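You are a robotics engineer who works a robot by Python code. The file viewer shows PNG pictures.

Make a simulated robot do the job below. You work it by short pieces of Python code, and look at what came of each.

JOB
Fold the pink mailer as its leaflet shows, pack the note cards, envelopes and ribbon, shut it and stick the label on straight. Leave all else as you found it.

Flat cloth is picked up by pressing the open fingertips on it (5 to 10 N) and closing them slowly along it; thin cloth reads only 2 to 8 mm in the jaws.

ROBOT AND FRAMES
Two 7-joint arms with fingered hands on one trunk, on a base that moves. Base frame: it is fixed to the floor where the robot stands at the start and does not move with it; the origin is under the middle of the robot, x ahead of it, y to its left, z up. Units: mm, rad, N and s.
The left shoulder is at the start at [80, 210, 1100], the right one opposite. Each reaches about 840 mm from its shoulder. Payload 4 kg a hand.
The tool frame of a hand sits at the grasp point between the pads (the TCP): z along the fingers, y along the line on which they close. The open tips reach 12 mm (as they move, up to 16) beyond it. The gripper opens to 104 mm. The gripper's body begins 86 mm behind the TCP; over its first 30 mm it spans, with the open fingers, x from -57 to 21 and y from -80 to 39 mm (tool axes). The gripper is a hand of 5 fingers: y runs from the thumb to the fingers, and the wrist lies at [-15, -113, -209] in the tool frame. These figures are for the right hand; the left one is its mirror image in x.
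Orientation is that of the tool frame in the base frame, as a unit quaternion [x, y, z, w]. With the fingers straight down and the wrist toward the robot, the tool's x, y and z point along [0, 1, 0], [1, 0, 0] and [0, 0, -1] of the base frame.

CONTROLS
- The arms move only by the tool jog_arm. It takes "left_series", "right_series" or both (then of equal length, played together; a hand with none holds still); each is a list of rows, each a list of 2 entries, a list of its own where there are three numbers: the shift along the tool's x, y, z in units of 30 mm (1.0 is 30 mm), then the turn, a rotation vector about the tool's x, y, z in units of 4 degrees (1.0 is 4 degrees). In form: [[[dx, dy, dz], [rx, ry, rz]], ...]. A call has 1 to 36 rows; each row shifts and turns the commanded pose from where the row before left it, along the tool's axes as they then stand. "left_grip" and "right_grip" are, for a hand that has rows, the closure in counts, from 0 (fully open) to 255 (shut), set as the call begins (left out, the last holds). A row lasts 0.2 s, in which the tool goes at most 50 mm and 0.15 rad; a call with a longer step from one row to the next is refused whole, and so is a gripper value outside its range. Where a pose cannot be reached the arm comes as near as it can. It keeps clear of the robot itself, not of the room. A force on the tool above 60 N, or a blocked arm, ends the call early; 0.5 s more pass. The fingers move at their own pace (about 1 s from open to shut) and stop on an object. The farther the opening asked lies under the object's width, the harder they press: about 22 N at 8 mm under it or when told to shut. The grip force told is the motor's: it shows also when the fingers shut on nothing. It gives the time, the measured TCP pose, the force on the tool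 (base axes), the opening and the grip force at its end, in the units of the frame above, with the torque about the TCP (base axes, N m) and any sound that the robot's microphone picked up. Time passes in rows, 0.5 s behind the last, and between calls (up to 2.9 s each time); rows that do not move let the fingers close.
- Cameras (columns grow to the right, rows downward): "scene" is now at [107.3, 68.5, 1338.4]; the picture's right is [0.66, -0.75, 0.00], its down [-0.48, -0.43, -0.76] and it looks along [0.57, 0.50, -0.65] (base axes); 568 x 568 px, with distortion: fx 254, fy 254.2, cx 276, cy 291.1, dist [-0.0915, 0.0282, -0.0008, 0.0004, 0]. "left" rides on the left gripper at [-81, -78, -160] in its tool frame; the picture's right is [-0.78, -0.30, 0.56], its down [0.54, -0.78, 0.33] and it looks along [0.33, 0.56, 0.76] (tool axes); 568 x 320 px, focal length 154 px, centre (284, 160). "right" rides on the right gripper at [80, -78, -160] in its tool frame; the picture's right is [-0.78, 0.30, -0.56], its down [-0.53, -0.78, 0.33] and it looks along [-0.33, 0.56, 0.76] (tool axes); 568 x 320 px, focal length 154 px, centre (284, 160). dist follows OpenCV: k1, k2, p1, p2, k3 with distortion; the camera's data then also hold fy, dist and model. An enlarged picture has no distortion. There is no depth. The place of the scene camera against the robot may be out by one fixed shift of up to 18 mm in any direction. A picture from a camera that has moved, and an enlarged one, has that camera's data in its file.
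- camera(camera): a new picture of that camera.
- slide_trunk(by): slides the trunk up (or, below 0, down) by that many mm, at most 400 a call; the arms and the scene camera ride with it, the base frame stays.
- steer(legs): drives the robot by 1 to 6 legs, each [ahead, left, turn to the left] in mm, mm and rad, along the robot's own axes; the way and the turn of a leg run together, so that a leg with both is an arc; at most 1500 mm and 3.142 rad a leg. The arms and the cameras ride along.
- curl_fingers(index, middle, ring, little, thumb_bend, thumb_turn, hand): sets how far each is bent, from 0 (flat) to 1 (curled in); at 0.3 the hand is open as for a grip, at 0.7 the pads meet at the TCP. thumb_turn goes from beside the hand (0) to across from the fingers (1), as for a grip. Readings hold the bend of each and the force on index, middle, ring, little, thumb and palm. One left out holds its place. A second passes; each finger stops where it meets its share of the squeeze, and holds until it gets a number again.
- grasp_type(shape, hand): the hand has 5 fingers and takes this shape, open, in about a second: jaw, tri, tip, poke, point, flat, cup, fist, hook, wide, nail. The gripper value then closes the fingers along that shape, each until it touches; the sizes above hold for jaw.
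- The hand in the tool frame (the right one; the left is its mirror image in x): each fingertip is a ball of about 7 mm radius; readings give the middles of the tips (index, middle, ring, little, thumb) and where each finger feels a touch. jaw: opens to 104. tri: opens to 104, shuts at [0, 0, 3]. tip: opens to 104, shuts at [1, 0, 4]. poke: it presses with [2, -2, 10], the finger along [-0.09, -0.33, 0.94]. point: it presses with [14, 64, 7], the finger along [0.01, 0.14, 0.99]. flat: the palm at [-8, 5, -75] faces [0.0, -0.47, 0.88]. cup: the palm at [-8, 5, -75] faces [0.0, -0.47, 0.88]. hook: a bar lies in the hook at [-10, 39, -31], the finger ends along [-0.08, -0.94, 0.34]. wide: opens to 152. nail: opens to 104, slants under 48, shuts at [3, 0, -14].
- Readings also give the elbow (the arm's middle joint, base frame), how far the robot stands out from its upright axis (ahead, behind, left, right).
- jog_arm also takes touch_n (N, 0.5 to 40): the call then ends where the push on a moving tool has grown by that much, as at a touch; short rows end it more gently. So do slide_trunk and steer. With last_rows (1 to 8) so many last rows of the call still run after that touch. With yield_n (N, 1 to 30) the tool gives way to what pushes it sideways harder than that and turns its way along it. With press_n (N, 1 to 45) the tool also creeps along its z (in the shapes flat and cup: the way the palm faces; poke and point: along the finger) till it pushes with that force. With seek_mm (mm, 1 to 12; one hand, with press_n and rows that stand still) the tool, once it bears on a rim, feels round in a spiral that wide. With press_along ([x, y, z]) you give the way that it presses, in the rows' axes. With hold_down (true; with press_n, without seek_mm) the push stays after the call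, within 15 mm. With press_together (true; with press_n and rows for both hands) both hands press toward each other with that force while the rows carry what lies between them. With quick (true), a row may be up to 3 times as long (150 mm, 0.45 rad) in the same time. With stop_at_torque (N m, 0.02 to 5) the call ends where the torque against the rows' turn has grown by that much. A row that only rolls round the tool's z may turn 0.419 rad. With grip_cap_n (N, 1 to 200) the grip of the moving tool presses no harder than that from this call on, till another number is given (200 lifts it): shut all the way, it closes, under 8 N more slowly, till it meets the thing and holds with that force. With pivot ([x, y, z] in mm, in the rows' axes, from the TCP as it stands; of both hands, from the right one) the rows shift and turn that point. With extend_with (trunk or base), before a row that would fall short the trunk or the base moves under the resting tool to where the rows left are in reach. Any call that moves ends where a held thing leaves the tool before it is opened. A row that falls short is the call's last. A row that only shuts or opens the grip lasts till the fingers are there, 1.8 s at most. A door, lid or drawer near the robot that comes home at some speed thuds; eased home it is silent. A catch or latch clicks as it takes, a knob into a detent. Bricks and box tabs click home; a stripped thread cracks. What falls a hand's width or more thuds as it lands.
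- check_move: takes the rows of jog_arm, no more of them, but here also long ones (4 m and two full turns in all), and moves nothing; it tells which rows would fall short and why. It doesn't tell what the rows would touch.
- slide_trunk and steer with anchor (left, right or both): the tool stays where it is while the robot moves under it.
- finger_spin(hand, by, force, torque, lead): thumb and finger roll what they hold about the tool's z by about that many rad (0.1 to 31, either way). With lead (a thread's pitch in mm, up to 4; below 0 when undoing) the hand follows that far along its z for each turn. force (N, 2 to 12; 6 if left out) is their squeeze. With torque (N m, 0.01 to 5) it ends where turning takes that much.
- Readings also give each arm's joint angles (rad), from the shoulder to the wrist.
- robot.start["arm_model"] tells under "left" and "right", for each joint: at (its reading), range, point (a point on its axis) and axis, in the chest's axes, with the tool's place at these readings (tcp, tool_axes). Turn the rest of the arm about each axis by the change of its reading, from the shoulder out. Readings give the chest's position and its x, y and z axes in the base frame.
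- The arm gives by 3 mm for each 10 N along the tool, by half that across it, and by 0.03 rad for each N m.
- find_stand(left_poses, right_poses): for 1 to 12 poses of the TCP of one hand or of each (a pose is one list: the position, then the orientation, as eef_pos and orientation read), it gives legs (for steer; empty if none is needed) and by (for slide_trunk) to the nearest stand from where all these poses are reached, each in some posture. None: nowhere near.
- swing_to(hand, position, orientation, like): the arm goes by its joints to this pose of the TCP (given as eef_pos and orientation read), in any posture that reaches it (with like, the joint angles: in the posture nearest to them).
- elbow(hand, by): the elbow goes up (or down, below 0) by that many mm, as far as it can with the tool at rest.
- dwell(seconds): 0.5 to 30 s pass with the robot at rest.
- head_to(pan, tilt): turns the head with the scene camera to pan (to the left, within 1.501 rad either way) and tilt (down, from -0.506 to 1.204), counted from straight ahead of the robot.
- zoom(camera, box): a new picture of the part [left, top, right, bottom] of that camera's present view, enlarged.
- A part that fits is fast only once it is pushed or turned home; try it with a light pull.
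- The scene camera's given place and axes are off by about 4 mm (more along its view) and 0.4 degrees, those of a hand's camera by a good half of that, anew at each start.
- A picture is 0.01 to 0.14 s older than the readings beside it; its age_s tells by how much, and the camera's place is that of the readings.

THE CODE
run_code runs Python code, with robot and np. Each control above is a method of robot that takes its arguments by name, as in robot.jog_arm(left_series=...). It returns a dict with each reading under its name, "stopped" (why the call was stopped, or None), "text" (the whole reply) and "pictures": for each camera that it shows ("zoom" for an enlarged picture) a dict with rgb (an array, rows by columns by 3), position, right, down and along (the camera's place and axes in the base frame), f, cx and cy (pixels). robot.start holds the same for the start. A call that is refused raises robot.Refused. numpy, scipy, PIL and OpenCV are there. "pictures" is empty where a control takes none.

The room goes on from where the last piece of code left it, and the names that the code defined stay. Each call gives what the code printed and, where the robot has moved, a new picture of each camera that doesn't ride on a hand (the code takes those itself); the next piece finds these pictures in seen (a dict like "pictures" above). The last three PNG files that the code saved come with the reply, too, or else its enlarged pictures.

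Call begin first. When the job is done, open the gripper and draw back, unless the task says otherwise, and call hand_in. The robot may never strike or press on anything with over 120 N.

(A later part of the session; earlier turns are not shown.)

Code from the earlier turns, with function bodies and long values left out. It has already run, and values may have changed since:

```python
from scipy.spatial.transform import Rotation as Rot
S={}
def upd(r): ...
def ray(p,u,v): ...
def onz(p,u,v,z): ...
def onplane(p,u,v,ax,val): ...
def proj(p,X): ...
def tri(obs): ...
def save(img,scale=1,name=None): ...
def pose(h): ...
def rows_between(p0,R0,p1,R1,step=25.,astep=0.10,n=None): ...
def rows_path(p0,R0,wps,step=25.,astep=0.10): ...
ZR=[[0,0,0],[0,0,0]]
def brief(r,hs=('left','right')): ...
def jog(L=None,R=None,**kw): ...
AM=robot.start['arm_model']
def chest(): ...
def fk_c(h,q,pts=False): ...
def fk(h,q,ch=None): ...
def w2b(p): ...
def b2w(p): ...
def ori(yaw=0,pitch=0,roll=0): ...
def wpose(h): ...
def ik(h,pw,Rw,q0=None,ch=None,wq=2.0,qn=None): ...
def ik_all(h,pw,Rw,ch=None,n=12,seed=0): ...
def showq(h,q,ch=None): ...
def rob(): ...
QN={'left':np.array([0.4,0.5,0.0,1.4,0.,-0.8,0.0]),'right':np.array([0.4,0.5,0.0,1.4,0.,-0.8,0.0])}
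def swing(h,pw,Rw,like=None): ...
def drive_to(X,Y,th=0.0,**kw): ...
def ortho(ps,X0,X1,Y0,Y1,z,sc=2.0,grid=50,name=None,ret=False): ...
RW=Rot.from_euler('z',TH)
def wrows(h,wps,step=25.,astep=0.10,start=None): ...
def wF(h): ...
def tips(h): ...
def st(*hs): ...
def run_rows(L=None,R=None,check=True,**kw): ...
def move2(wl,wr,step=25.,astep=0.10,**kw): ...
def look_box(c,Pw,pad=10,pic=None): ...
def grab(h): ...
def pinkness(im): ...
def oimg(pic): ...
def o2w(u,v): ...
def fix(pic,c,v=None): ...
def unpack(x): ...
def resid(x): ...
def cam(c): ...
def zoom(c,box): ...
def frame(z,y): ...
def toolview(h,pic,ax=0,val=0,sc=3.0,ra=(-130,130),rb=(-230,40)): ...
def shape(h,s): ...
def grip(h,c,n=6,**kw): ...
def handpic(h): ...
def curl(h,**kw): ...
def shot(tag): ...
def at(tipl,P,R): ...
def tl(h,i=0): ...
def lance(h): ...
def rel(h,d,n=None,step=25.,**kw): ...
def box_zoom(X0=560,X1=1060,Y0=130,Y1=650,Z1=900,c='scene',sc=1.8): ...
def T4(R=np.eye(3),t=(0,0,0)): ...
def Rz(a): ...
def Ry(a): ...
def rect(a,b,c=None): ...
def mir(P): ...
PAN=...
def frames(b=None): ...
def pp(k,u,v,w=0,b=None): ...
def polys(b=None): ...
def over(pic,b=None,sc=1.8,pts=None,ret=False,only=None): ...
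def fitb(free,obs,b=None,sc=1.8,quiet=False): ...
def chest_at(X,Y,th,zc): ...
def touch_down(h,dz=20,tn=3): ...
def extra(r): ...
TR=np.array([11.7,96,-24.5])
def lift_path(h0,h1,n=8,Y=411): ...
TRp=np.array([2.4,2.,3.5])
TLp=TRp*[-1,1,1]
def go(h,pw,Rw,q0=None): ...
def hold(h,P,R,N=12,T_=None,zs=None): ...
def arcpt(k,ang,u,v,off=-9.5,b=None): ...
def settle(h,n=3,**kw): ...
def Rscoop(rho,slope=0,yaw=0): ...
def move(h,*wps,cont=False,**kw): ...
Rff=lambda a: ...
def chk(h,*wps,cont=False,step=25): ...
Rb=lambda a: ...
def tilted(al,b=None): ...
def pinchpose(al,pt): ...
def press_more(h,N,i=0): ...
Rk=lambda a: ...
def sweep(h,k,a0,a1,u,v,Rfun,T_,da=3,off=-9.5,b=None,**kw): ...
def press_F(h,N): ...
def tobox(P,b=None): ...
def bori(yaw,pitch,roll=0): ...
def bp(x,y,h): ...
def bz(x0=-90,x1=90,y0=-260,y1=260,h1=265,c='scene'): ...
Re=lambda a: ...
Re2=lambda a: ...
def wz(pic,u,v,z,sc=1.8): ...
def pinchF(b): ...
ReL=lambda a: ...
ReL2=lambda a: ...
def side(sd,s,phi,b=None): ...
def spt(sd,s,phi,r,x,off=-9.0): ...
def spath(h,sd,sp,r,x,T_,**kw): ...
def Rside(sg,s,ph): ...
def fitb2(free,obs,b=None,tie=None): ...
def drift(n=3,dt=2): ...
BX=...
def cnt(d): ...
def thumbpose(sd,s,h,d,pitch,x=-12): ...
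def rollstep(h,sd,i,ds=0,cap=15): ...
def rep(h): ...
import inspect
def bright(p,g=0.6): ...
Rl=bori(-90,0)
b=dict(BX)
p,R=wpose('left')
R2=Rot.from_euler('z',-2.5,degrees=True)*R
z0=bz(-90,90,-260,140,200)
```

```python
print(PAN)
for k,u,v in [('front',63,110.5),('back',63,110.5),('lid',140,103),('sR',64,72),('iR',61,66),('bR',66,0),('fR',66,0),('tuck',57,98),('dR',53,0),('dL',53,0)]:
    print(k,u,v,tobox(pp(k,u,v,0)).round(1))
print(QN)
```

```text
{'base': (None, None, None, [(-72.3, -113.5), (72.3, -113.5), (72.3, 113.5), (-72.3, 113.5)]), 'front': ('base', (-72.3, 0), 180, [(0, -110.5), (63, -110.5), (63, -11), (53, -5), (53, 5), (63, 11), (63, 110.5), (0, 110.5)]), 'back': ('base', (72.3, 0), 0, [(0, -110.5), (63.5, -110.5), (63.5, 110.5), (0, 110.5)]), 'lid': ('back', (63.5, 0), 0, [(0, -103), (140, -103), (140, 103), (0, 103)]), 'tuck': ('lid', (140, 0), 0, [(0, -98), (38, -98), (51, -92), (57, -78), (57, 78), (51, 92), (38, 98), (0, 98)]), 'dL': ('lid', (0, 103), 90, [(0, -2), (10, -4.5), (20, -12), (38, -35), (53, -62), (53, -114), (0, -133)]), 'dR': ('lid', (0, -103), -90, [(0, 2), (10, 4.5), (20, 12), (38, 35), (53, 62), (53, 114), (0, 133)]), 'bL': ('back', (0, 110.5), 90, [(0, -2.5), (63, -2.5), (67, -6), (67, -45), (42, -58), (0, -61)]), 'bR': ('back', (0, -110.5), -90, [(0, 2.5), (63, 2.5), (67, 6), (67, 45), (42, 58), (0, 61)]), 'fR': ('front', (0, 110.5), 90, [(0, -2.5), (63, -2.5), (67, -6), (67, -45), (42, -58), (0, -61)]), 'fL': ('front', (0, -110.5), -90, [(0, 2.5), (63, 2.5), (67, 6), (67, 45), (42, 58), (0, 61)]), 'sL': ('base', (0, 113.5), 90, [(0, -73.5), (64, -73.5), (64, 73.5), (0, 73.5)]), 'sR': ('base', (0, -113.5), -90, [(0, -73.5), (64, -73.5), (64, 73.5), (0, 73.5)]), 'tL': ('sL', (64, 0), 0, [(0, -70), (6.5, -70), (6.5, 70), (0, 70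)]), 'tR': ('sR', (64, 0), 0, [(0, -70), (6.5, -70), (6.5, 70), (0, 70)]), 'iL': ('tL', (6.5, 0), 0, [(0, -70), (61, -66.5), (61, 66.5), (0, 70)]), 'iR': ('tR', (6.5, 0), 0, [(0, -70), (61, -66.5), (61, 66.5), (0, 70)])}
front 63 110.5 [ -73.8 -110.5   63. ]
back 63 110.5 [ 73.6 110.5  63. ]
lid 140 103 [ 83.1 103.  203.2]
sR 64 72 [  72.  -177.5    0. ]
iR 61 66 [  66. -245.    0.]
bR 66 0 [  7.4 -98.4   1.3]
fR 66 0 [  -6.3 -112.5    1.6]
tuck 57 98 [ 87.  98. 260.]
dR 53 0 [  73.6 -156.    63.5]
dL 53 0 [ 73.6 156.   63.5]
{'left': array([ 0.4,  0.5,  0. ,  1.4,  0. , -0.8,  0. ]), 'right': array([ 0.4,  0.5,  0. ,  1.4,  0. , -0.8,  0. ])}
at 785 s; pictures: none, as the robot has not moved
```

```python
b=fitb2(['x','y','yaw','front','lid'],[(z0,1.8,'front',63,110.5,578,723),(z0,1.8,'front',63,-110.5,122,718),(z0,1.8,'front',0,-110.5,139,767),(z0,1.8,'front',0,110.5,570,769),(z0,1.8,'iR',61,-66.5,821,763),(z0,1.8,'iR',61,66.5,790,546),(z0,1.8,'lid',140,103,134,279),(z0,1.8,'lid',140,-103,578,284)],b=b)
BX.update(b); over(z0,sc=1.8)
for h,P,R,T in [('left',bp(-12,35,10),bori(-72,18),TLp),('right',bp(20,-85,48),bori(72,18),TRp),('right',spt('R',-4,0,44,-48),bori(0,38),TR),('right',spt('R',45,0,44,-48),bori(0,38),TR),('right',spt('R',45,0,45,-25),Rside(-1,45,0),TR),('right',spt('R',90,116,45,-25),Rside(-1,90,116),TR)]:
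    p,R=at(T,P,R); q,e,er=ik(h,p,R,QN[h]); print(tobox(P).round(),e.round(1),er.round(3),end=' '); showq(h,q.round(2))
st()
```

```text
{'x': 636.5, 'y': 334.9, 'yaw': -0.7, 'front': 88.9, 'lid': -2.1} res [2.8 0.7 1.9 3.8 3.  1.7 4.4 2.2]
[-12.  35.  10.] 0.0 0.0 left [ 0.17  0.19 -0.2   1.28  1.   -1.24 -1.47] elbow [ 290.  551. 1013.] wrist [ 590.  544. 1001.]
[ 20. -85.  48.] 0.0 0.0 right [ 0.23  0.28 -0.15  1.29  0.99 -1.38 -1.43] elbow [ 316.  103. 1016.] wrist [ 615.   79. 1035.]
[ -48. -227.  -17.] 0.0 0.0 right [-0.   -0.44  0.14  1.09 -0.2   0.66  0.18] elbow [ 109.  123. 1047.] wrist [304.  86. 822.]
[ -48. -201.   75.] 0.0 0.0 right [ 0.03 -0.64  0.03  1.55 -0.09  0.4   0.09] elbow [  60.  127. 1082.] wrist [308. 111. 913.]
[ -25. -202.   75.] 0.0 0.0 right [ 0.63  0.11  0.18  1.29  1.04 -1.64 -1.81] elbow [ 268.  116. 1010.] wrist [475. -99. 978.]
[-25. -64.  56.] 0.0 0.0 right [ 0.22  0.04 -0.21  1.77  0.37 -1.53 -0.91] elbow [ 246.  118. 1010.] wrist [ 533.  117. 1100.]
 left: p=[632.3 444.3 936.8] z=[ 0. -0. -1.] y=[-0.14 -0.99  0.  ] F=[-0.5  0.4  0.7] w=32.5 q=[ 0.28  0.53 -0.38  1.38  0.87 -1.82 -1.42] ff=[0.0, 0.1, 0.0, 0.0, 0.0, 0.0]
 right: p=[629.7 295.  922.4] z=[ 0.07  0.3  -0.95] y=[0.23 0.92 0.31] F=[0.3 0.1 1. ] w=0.0 q=[ 0.71  0.37 -0.94  1.49  1.16 -1.26 -1.16] ff=[0.0, 0.0, 0.0, 0.0, 0.0, 0.1]
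at 785 s; pictures: im0127.png
```

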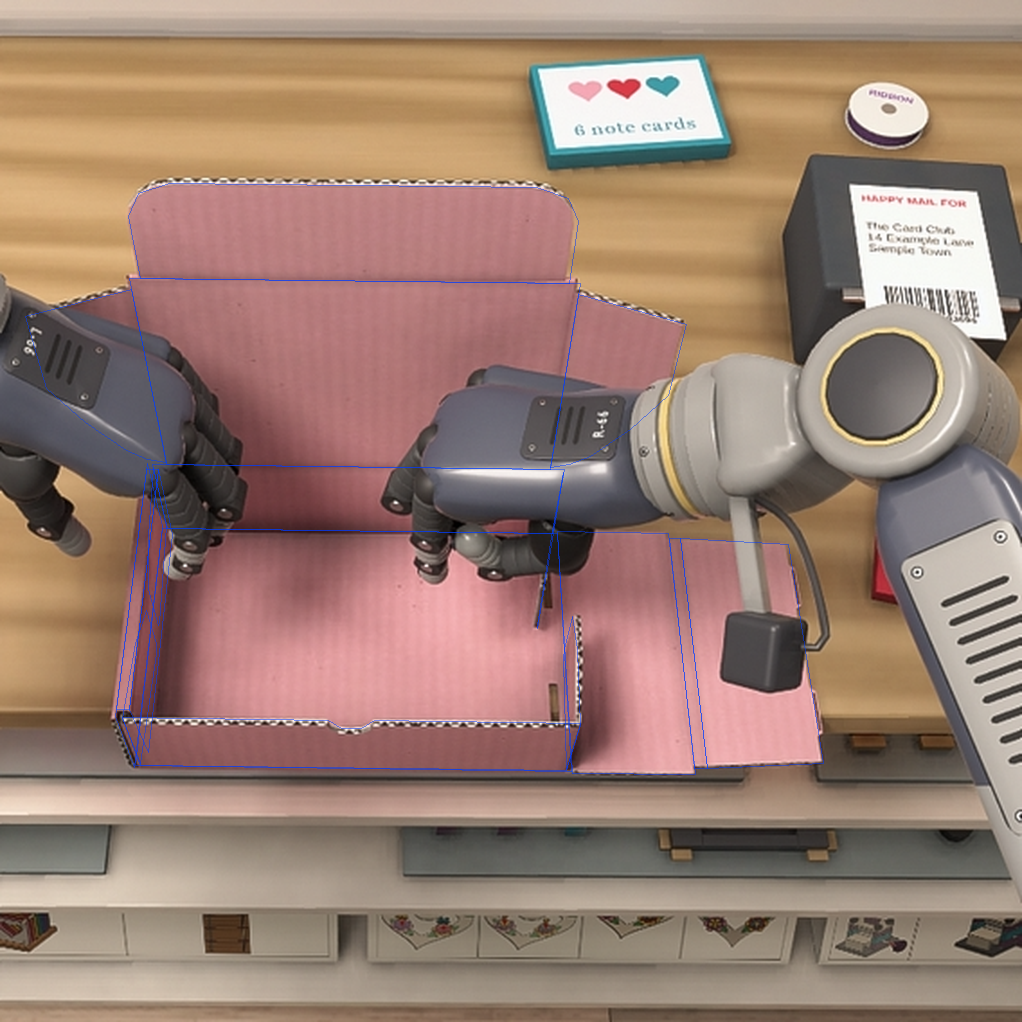

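```python
Rr=bori(30,18)
r=move('right',at(TRp,bp(10,-78,100),Rr),step=20,astep=0.08)
shape('left','poke')
Rl=bori(-72,18)
r=move('left',at(TLp,bp(-12,45,105),Rl),step=20,astep=0.08)
r=move('left',at(TLp,bp(-12,45,30),Rl),step=20)
hold('left',bp(-12,45,0),Rl,13)
r=move('right',at(TRp,bp(18,-80,48),Rr),step=15); rep('right')
r=move('right',at(TRp,bp(20,-115,48),Rr),step=6); rep('right')
z0=bz(-90,90,-260,140,200); over(z0,sc=1.8)
r=move('right',at(TRp,bp(18,-80,48),Rr),step=8); rep('right')
r=move('right',at(TRp,bp(0,-70,110),Rr),step=20); 
z0=bz(-90,90,-260,140,200); over(z0,sc=1.8)
st()
```

```text
>> stopped in row 9 (left hand): the force on the tool changed by as much as was asked; the commanded pose now lies on the row's line, as far along as the tool got
hold left [620.8 380.6 830.8] [13.6, 0.0, 0.1, 0.0, 0.0, 0.0] [-3.5  0.6 13.6]
thumb [  1.3 -86.7  88.2] idx [ 18.1 -82.   46.2] [0.0, 0.0, 0.1, 0.1, 0.0, 0.0] [ 0.1 -0.4 -0.8] w 0.0
thumb [   2.3 -121.8   89.6] idx [  18.7 -116.9   47.4] [0.3, 0.0, 0.0, 0.0, 0.0, 0.1] [ 1.2 -0.1  0. ] w 0.0
thumb [  0.2 -83.5  88. ] idx [ 17.1 -78.8  46. ] [0.1, 0.1, 0.0, 0.0, 0.0, 0.1] [-0.7 -0.1 -0.4] w 0.0
 left: p=[624.5 382.2 832. ] z=[ 0.1  -0.31 -0.95] y=[ 0.28 -0.9   0.32] F=[-5.3  3.  13.1] w=0.0 q=[ 0.24  0.19 -0.25  1.26  1.03 -1.25 -1.5 ] ff=[12.9, 0.0, 0.0, 0.1, 0.0, 0.0]
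 right: p=[636.4 259.1 935.5] z=[ 0.27  0.16 -0.95] y=[0.83 0.46 0.31] F=[ 0.8 -0.7  0.4] w=0.0 q=[ 0.87 -0.15 -0.93  1.89  0.37 -0.95 -0.59] ff=[0.0, 0.1, 0.1, 0.0, 0.0, 0.0]
at 803 s; pictures: scene, im0128.png, im0129.png
```

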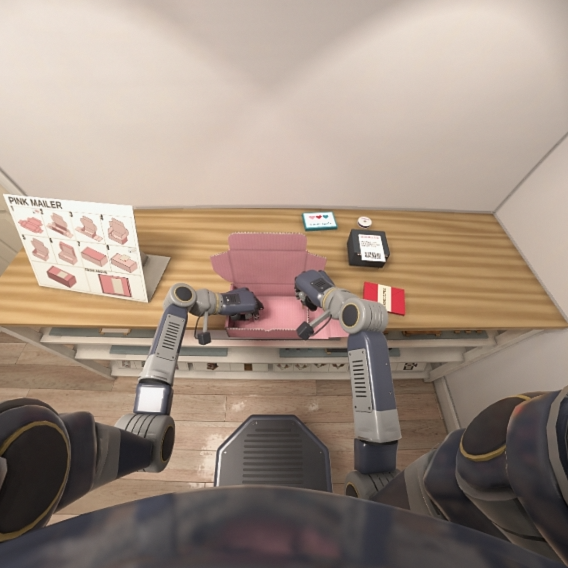

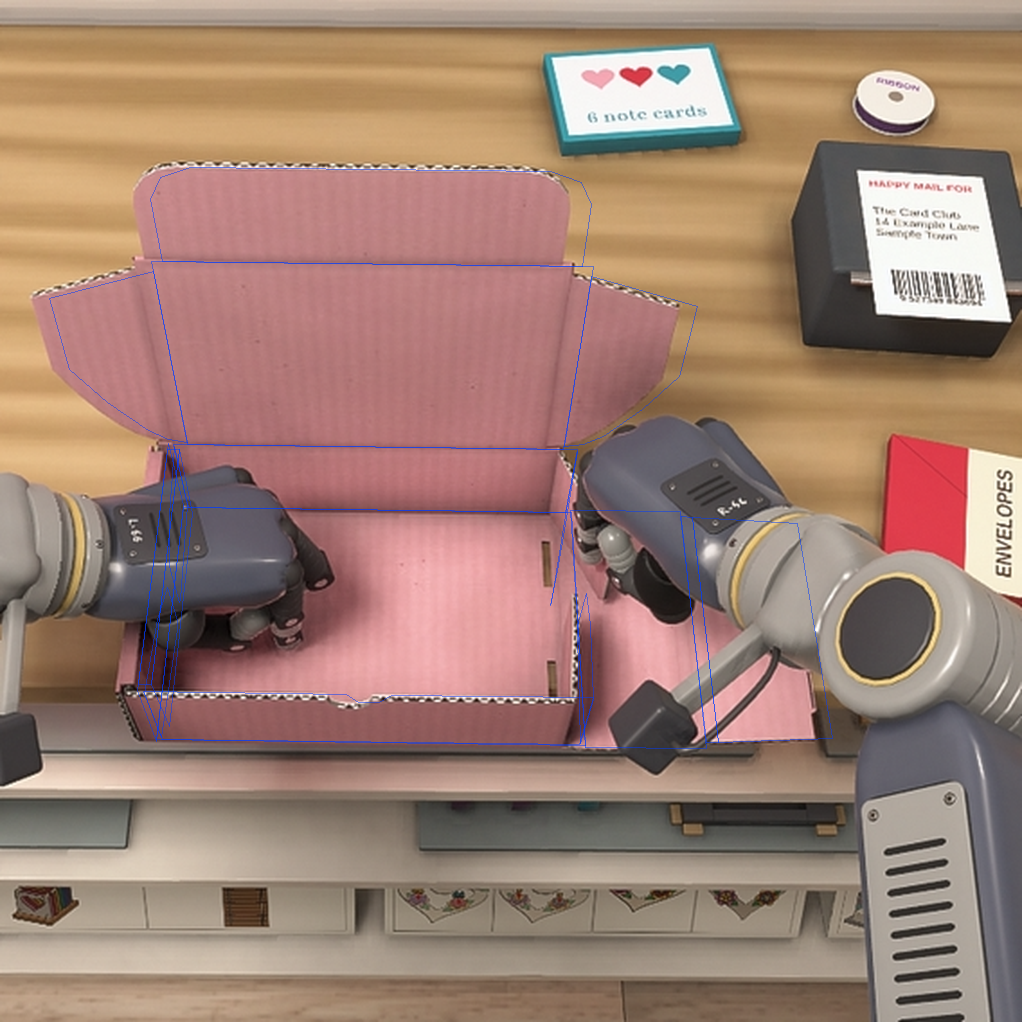

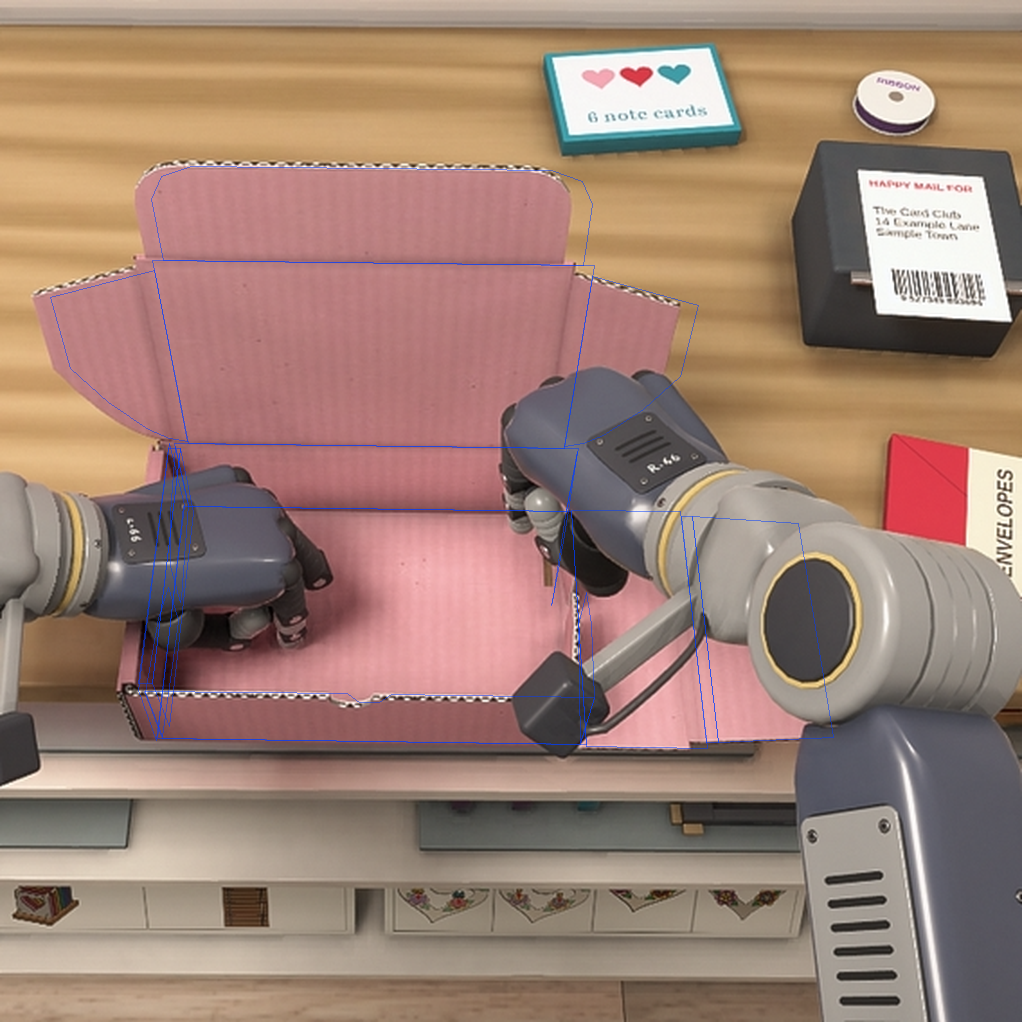

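```python
r=move('right',at(TRp,bp(-40,-190,130),Rr),step=25)
lance('right')
r=go('right',*at(TR,bp(-115,-220,70),bori(0,38)))
z0=bz(-90,90,-260,140,200); over(z0,sc=1.8)
print(tobox(tips('right')[0])); st()
```

```text
right [ 1.27 -0.72  0.07  1.55  1.58 -1.23 -2.27] elbow [ 188.  323. 1096.] wrist [240.  93. 909.]
[-117.14 -220.48   69.59]
 left: p=[626.2 380.5 832.7] z=[ 0.1  -0.3  -0.95] y=[ 0.28 -0.9   0.32] F=[-2.  -0.8 13.1] w=0.0 q=[ 0.23  0.19 -0.26  1.26  1.03 -1.24 -1.5 ] ff=[12.8, 0.1, 0.1, 0.0, 0.1, 0.1]
 right: p=[457.  104.9 813.1] z=[ 0.62 -0.   -0.79] y=[ 0.79 -0.01  0.62] F=[ 0.8 -0.1  0.3] w=45.3 q=[ 1.25 -0.71  0.08  1.54  1.59 -1.23 -2.27] ff=[0.1, 0.0, 0.0, 0.1, 0.0, 0.0]
at 811 s; pictures: scene, im0130.png
```

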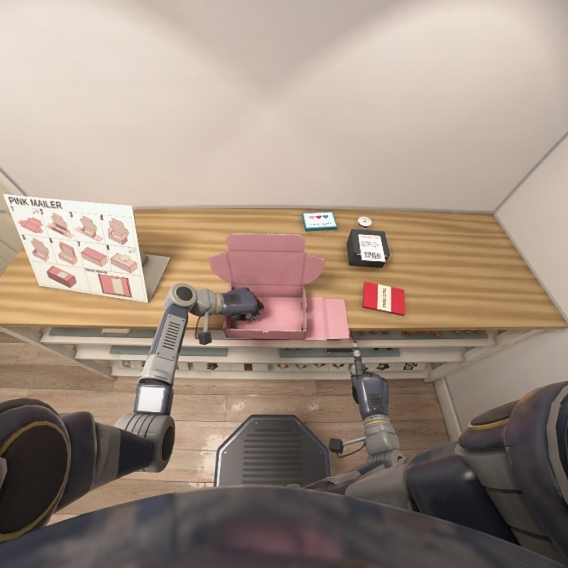

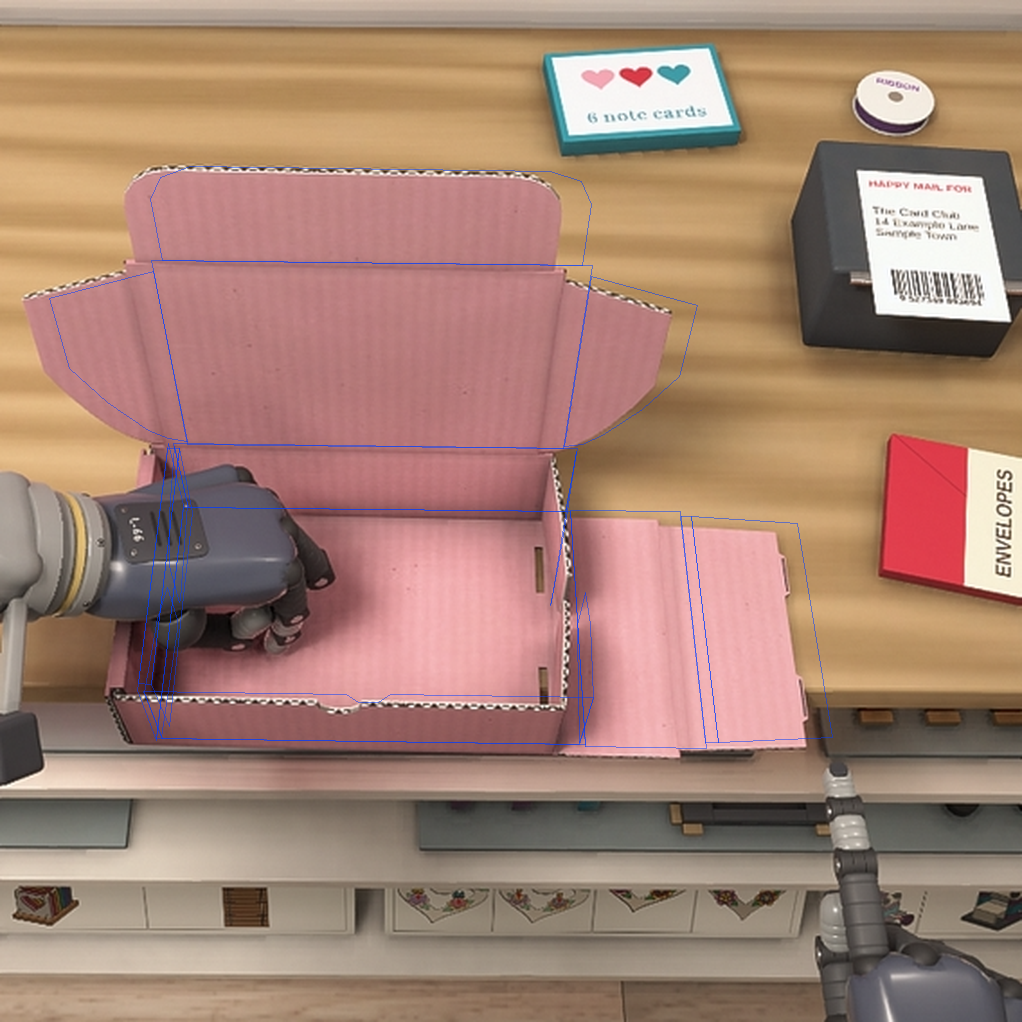

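```python
b=fitb2(['x','y','yaw','front','lid'],[(z0,1.8,'front',63,110.5,565,708),(z0,1.8,'front',63,-110.5,116,697),(z0,1.8,'front',0,-110.5,133,743),(z0,1.8,'front',0,110.5,557,753),(z0,1.8,'iR',61,-66.5,805,748),(z0,1.8,'iR',61,66.5,777,533),(z0,1.8,'lid',140,103,127,264),(z0,1.8,'lid',140,-103,566,273)])
b['bR']=85;b['fR']=88
BX.update(b)
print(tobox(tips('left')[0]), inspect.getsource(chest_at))
def Rs2(s,ph): return bori(np.interp(s,[0,45],[30,55]),np.interp(s+ph,[0,45,60,100,160,200],[38,28,25,22,2,-11]))
path=[(-4,0,-50),(15,0,-50),(30,0,-50),(45,0,-45),(60,0,-40),(90,0,-35),(90,40,-30),(90,80,-25),(90,116,-25)]
for dx in (0,-70):
  ch=chest(); ch=(ch[0]+RW.apply([dx,0,0]),ch[1])
  q=np.array([0.5,-0.2,0,1.2,1.2,-1.2,-2.0])
  for s,ph,x in path:
    p,R=at(TR,spt('R',s,ph,44,x),Rs2(s,ph)); q,e,er=ik('right',p,R,q,ch,wq=1.0); print(dx,s,ph,e.round(1),end=' '); showq('right',q.round(2),ch)
print(AM['right']['range'])
```

```text
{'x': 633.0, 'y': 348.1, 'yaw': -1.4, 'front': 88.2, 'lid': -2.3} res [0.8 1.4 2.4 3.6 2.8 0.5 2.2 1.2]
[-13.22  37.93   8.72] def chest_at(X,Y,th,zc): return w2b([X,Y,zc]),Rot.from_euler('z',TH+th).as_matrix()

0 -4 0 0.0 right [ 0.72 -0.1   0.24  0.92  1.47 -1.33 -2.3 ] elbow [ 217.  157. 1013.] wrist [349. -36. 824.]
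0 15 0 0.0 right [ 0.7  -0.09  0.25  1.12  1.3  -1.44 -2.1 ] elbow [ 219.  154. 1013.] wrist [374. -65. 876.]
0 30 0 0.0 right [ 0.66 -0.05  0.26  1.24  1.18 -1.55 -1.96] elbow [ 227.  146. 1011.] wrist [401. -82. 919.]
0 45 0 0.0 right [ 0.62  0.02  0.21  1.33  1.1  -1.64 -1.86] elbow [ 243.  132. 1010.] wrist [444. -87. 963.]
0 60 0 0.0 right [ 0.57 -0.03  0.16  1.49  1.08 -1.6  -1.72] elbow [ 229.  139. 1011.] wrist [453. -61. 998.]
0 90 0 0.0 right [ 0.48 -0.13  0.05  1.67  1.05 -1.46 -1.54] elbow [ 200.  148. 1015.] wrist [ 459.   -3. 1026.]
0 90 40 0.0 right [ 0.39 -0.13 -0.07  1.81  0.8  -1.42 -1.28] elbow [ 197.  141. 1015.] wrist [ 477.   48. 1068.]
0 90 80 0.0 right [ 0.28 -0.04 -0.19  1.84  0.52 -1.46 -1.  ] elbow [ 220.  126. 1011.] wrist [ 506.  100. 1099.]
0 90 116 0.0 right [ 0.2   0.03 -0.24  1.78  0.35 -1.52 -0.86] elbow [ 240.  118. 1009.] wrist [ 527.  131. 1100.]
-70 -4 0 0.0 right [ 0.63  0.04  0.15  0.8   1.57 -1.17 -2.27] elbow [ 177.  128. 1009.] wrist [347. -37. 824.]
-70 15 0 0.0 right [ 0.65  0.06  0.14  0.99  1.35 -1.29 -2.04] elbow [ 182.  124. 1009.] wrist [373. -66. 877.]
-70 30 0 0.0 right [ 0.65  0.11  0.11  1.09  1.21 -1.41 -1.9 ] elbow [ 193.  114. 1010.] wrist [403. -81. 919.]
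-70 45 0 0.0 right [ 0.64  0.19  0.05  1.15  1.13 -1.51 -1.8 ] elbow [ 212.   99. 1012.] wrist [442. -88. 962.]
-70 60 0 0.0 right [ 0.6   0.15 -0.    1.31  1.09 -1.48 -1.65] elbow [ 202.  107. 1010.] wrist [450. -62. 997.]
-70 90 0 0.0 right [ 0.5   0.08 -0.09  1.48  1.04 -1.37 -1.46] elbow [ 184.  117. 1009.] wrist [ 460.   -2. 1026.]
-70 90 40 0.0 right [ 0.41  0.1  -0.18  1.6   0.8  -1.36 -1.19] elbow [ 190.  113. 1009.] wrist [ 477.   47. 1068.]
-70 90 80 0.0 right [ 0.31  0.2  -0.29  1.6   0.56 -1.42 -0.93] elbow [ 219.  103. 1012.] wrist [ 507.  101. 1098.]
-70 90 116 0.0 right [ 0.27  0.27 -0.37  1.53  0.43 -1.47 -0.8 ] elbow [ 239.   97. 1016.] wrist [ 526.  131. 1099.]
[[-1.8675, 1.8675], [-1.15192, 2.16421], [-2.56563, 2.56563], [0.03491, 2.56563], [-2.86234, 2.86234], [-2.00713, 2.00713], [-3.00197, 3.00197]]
at 811 s; pictures: none, as the robot has not moved
```

```python
R0=Rs2(0,0)
P0=spt('R',-4,0,44,-52); d=R0.apply([0,0.788,0.616]); print(d)
d=np.array([np.cos(np.radians(BX['yaw']+30)),np.sin(np.radians(BX['yaw']+30)),0])
r=go('right',*at(TR,P0-50*d+[0,0,70],R0),q0=np.array([0.72,-0.1,0.24,1.1,1.4,-1.33,-2.2]))
r=move('right',at(TR,P0-50*d,R0),step=15); print(tobox(tips('right')[0]),wF('right'))
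r=move('right',at(TR,P0,R0),step=8,cont=True); print(tobox(tips('right')[0]),wF('right'),S['right_finger forces'])
def spath2(sp,r=44,**kw):
    r_=move('right',*[at(TR,spt('R',s,ph,r,x),Rs2(s,ph)) for s,ph,x in sp],step=12,astep=0.06,cont=True,**kw)
    print(sp[-1],'tip',tobox(tips('right')[0]).round(1),'want',tobox(spt('R',sp[-1][0],sp[-1][1],r,sp[-1][2])).round(1),'ff',S['left_finger forces'],S['right_finger forces'],'F',wF('right').round(1),S['right_joint angles'])
spath2([(0,0,-52),(5,0,-52),(10,0,-50),(15,0,-46),(20,0,-42)])
z0=bz(-90,90,-260,140,200); over(z0,side('R',20,0),sc=1.8)
```

```text
[ 0.88  0.48 -0.  ]
right [ 0.73 -0.25  0.38  1.28  1.41 -1.51 -2.09] elbow [ 188.  187. 1024.] wrist [300. -59. 892.]
[ -93.24 -251.47  -17.73] [-0.42  0.74 -0.3 ]
[ -52.46 -226.74  -18.8 ] [-0.79 -0.61 -1.1 ] [0.0, 0.0, 0.0, 0.1, 0.0, 0.0]
(20, 0, -42) tip [ -42.5 -221.9   29.7] want [ -42.  -224.2   30.7] ff [12.5, 0.0, 0.0, 0.0, 0.0, 0.0] [0.8, 0.0, 0.1, 0.1, 0.1, 0.0] F [-0.4 -0.5 -1.2] [0.63, -0.066, 0.29, 1.155, 1.264, -1.452, -2.044]
at 818 s; pictures: scene, im0131.png
```

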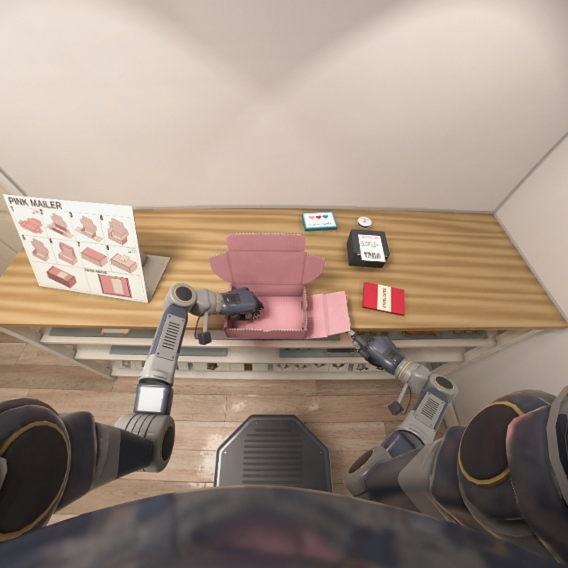

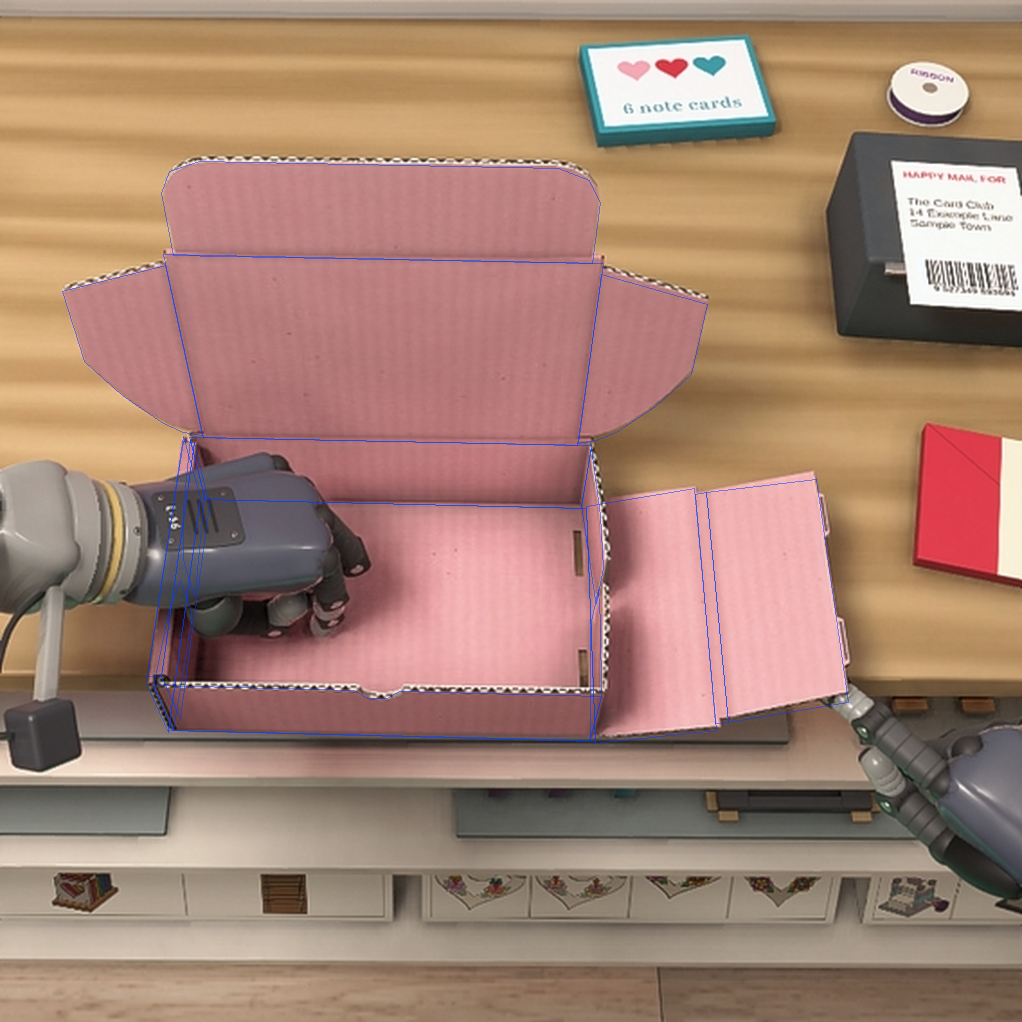

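```python
spath2([(s,np.interp(s,[20,45,90],[0,6,10]),np.interp(s,[20,45],[-42,-25])) for s in range(25,91,5)])
z0=bz(-90,90,-260,140,200); over(z0,side('R',90,10),sc=1.8)
```

```text
(90, np.float64(10.0), np.float64(-25.0)) tip [ -18.9 -114.3  119.2] want [ -25.  -114.2  115.4] ff [12.4, 0.0, 0.0, 0.0, 0.0, 0.0] [0.6, 0.1, 0.0, 0.0, 0.1, 0.0] F [-0.1 -0.6  2. ] [0.408, -0.115, 0.072, 1.674, 1.031, -1.433, -1.499]
at 823 s; pictures: scene, im0132.png
```

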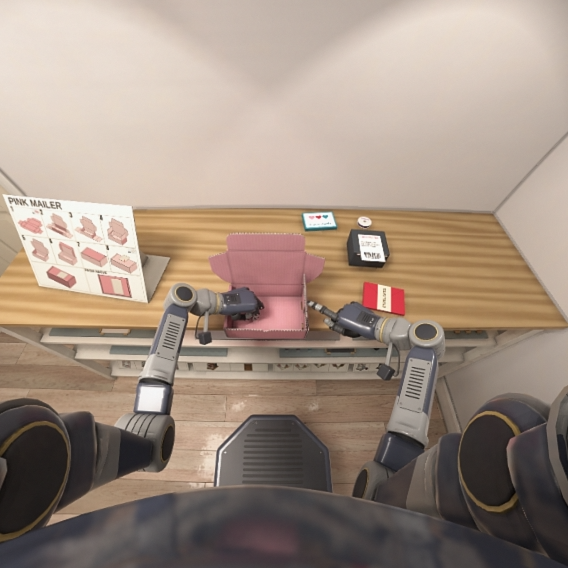

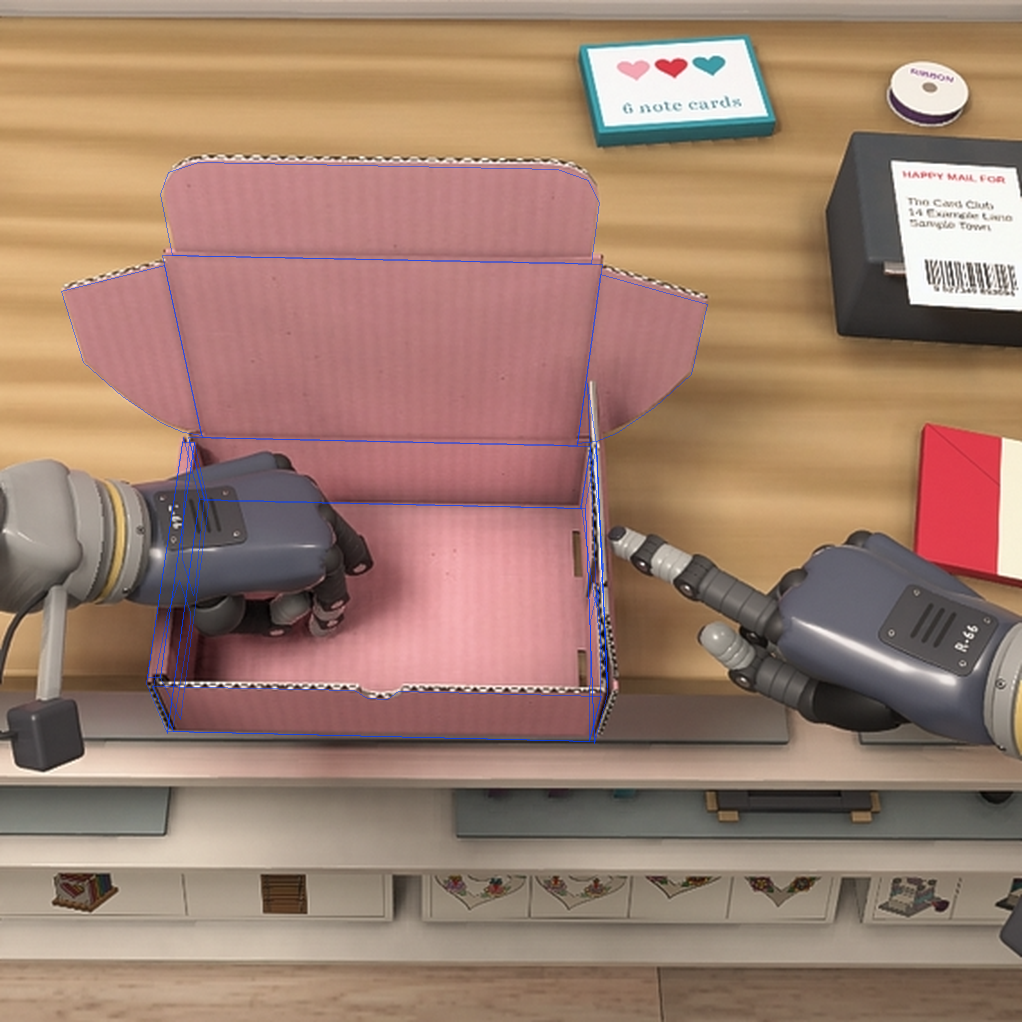

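```python
spath2([(90,ph,-25) for ph in range(16,71,6)],r=45)
z0=bz(-90,90,-260,140,200); over(z0,side('R',90,70),sc=1.8)
spath2([(90,ph,-25) for ph in list(range(76,113,6))+[116]],r=45)
z0=bz(-90,90,-260,140,200); over(z0,side('R',90,116),sc=1.8)
```

```text
(90, 70, -25) tip [-16.9 -75.5  91.3] want [-25.  -70.6  93.2] ff [12.7, 0.0, 0.0, 0.0, 0.0, 0.1] [1.9, 0.1, 0.0, 0.1, 0.0, 0.1] F [-1.2 -1.3  1. ] [0.246, -0.075, -0.098, 1.845, 0.593, -1.431, -1.063]
(90, 116, -25) tip [-21.5 -56.3  61. ] want [-25.  -63.6  55.8] ff [12.2, 0.0, 0.1, 0.0, 0.0, 0.1] [1.5, 0.0, 0.1, 0.0, 0.0, 0.0] F [-0.4  0.7  1.6] [0.152, 0.023, -0.192, 1.782, 0.358, -1.511, -0.86]
at 828 s; pictures: scene, im0133.png, im0134.png
```

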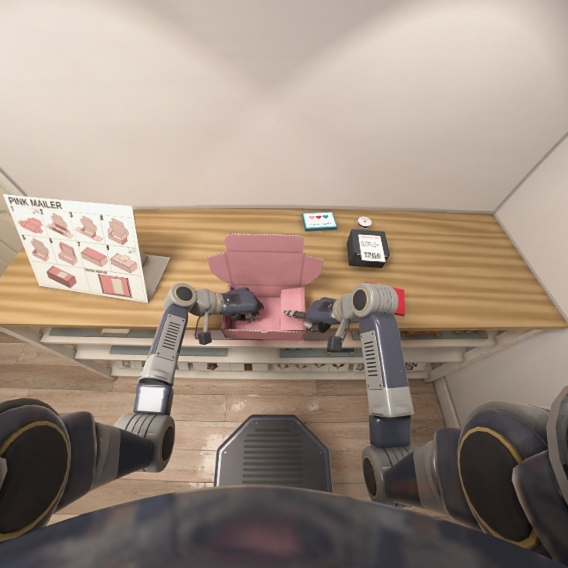

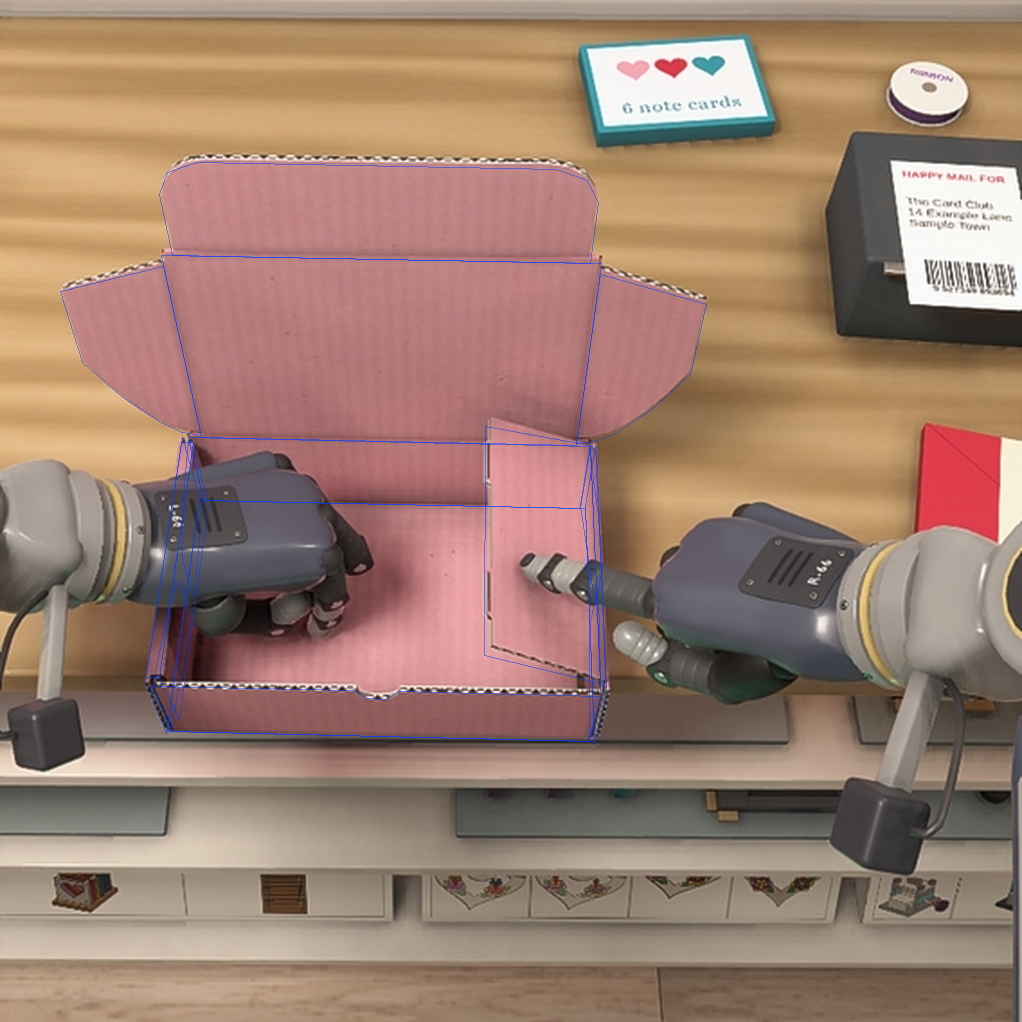

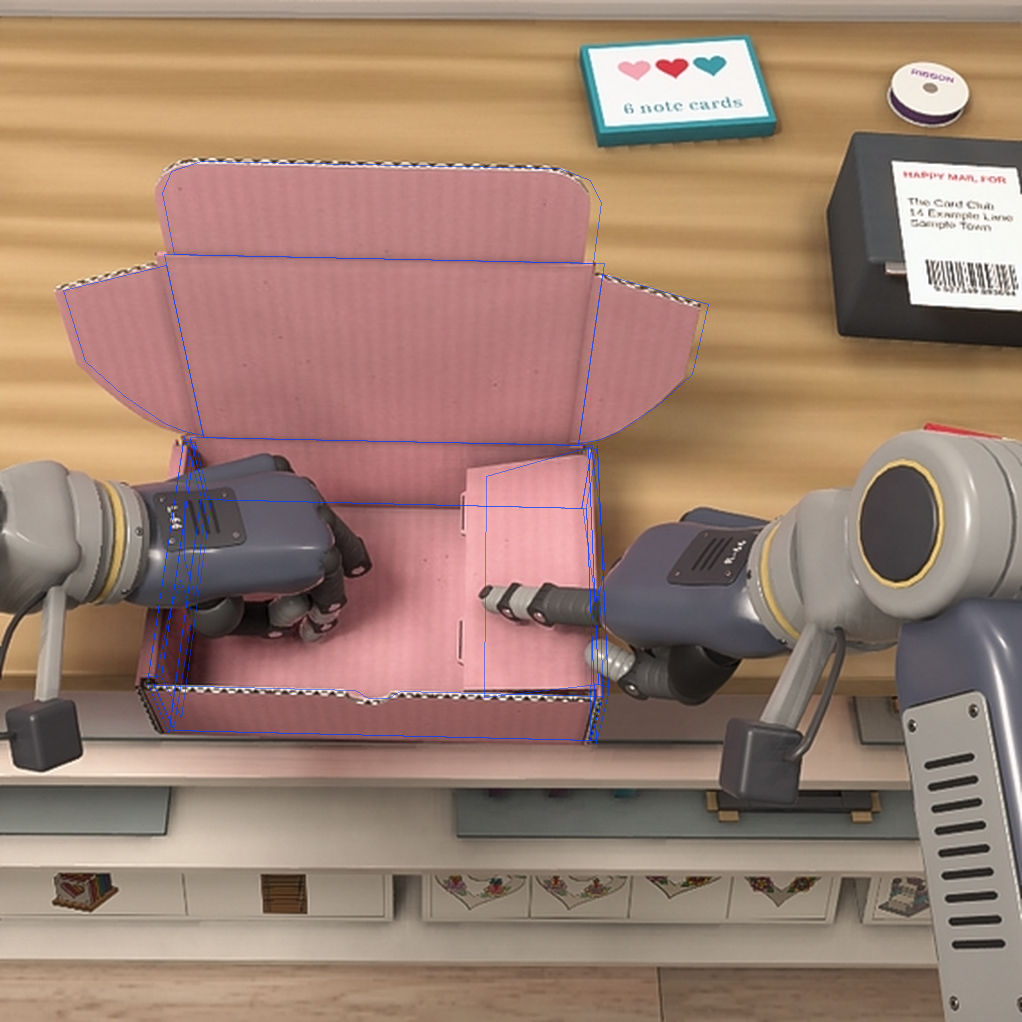

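```python
BX['y']+=4
spath2([(90,120,-25),(90,124,-25)],r=45)
spath2([(90,ph,-25) for ph in range(116,50,-8)]+[(80,52,-25),(70,50,-25),(60,48,-25),(52,45,-25)],r=45)
p,R=wpose('right'); r=move('right',(p+[-20,-50,30],R))
z0=bz(-90,90,-260,140,200); over(z0,side('R',67,63),sc=1.8)
print(tobox(tips('left')[0]),S['left_finger forces'],wF('left'))
```

```text
(90, 124, -25) tip [-28.6 -66.7  45.9] want [-25.  -65.4  49.3] ff [12.6, 0.0, 0.0, 0.0, 0.0, 0.0] [2.6, 0.0, 0.0, 0.1, 1.4, 0.1] F [-0.8  2.4  4.2] [0.145, 0.014, -0.197, 1.766, 0.351, -1.485, -0.86]
  >> stopped in row 3 (right hand): the held thing left the tool; the commanded pose is now the measured one
(52, 45, -25) tip [-28.2 -60.6  56.5] want [ -25.  -158.1  102.5] ff [3.5, 0.0, 0.0, 0.0, 0.1, 0.0] [1.6, 0.0, 0.0, 0.0, 0.1, 0.0] F [0.6 0.3 0.8] [0.143, 0.026, -0.197, 1.789, 0.354, -1.511, -0.846]
[-8.24 30.21  5.52] [0.9, 0.0, 0.0, 0.0, 0.1, 0.1] [0.01 0.41 1.1 ]
at 831 s; pictures: scene, im0135.png
```

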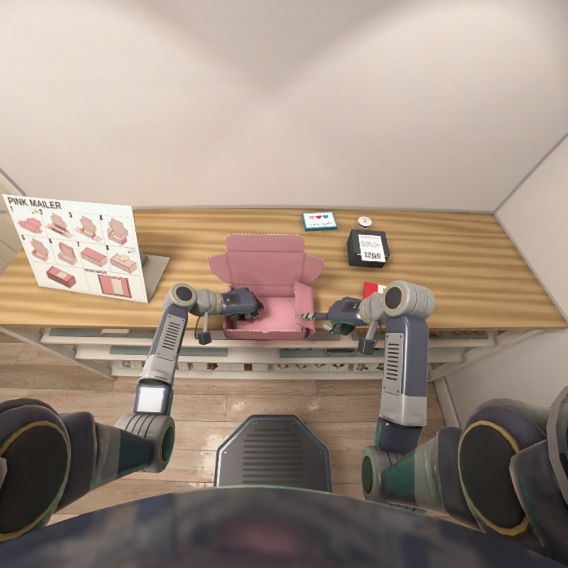

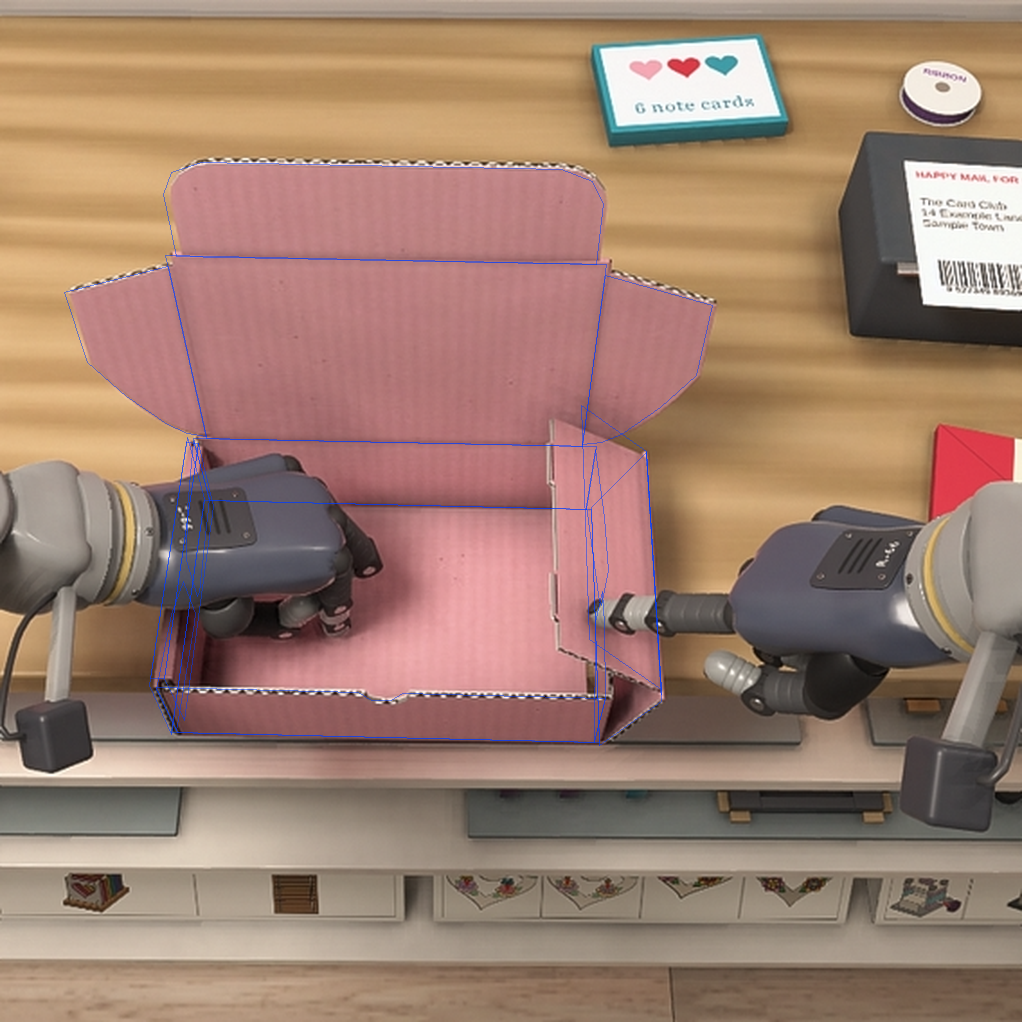

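```python
press_F('left',14)
p,R=wpose('right'); r=move('right',(p+[0,-15,30],R),(p+[-10,-80,50],R),step=12)
z0=bz(-90,90,-260,140,200); over(z0,side('R',67,75),sc=1.8)
print(tobox(tips('left')[0]),S['left_finger forces'],wF('left'))
```

```text
left [12.5, 0.1, 0.0, 0.0, 0.0, 0.0] [-2.47  2.33 12.2 ]
[-7.89 28.73  7.51] [12.6, 0.1, 0.0, 0.0, 0.1, 0.0] [-2.32  2.5  12.6 ]
at 837 s; pictures: scene, im0136.png
```

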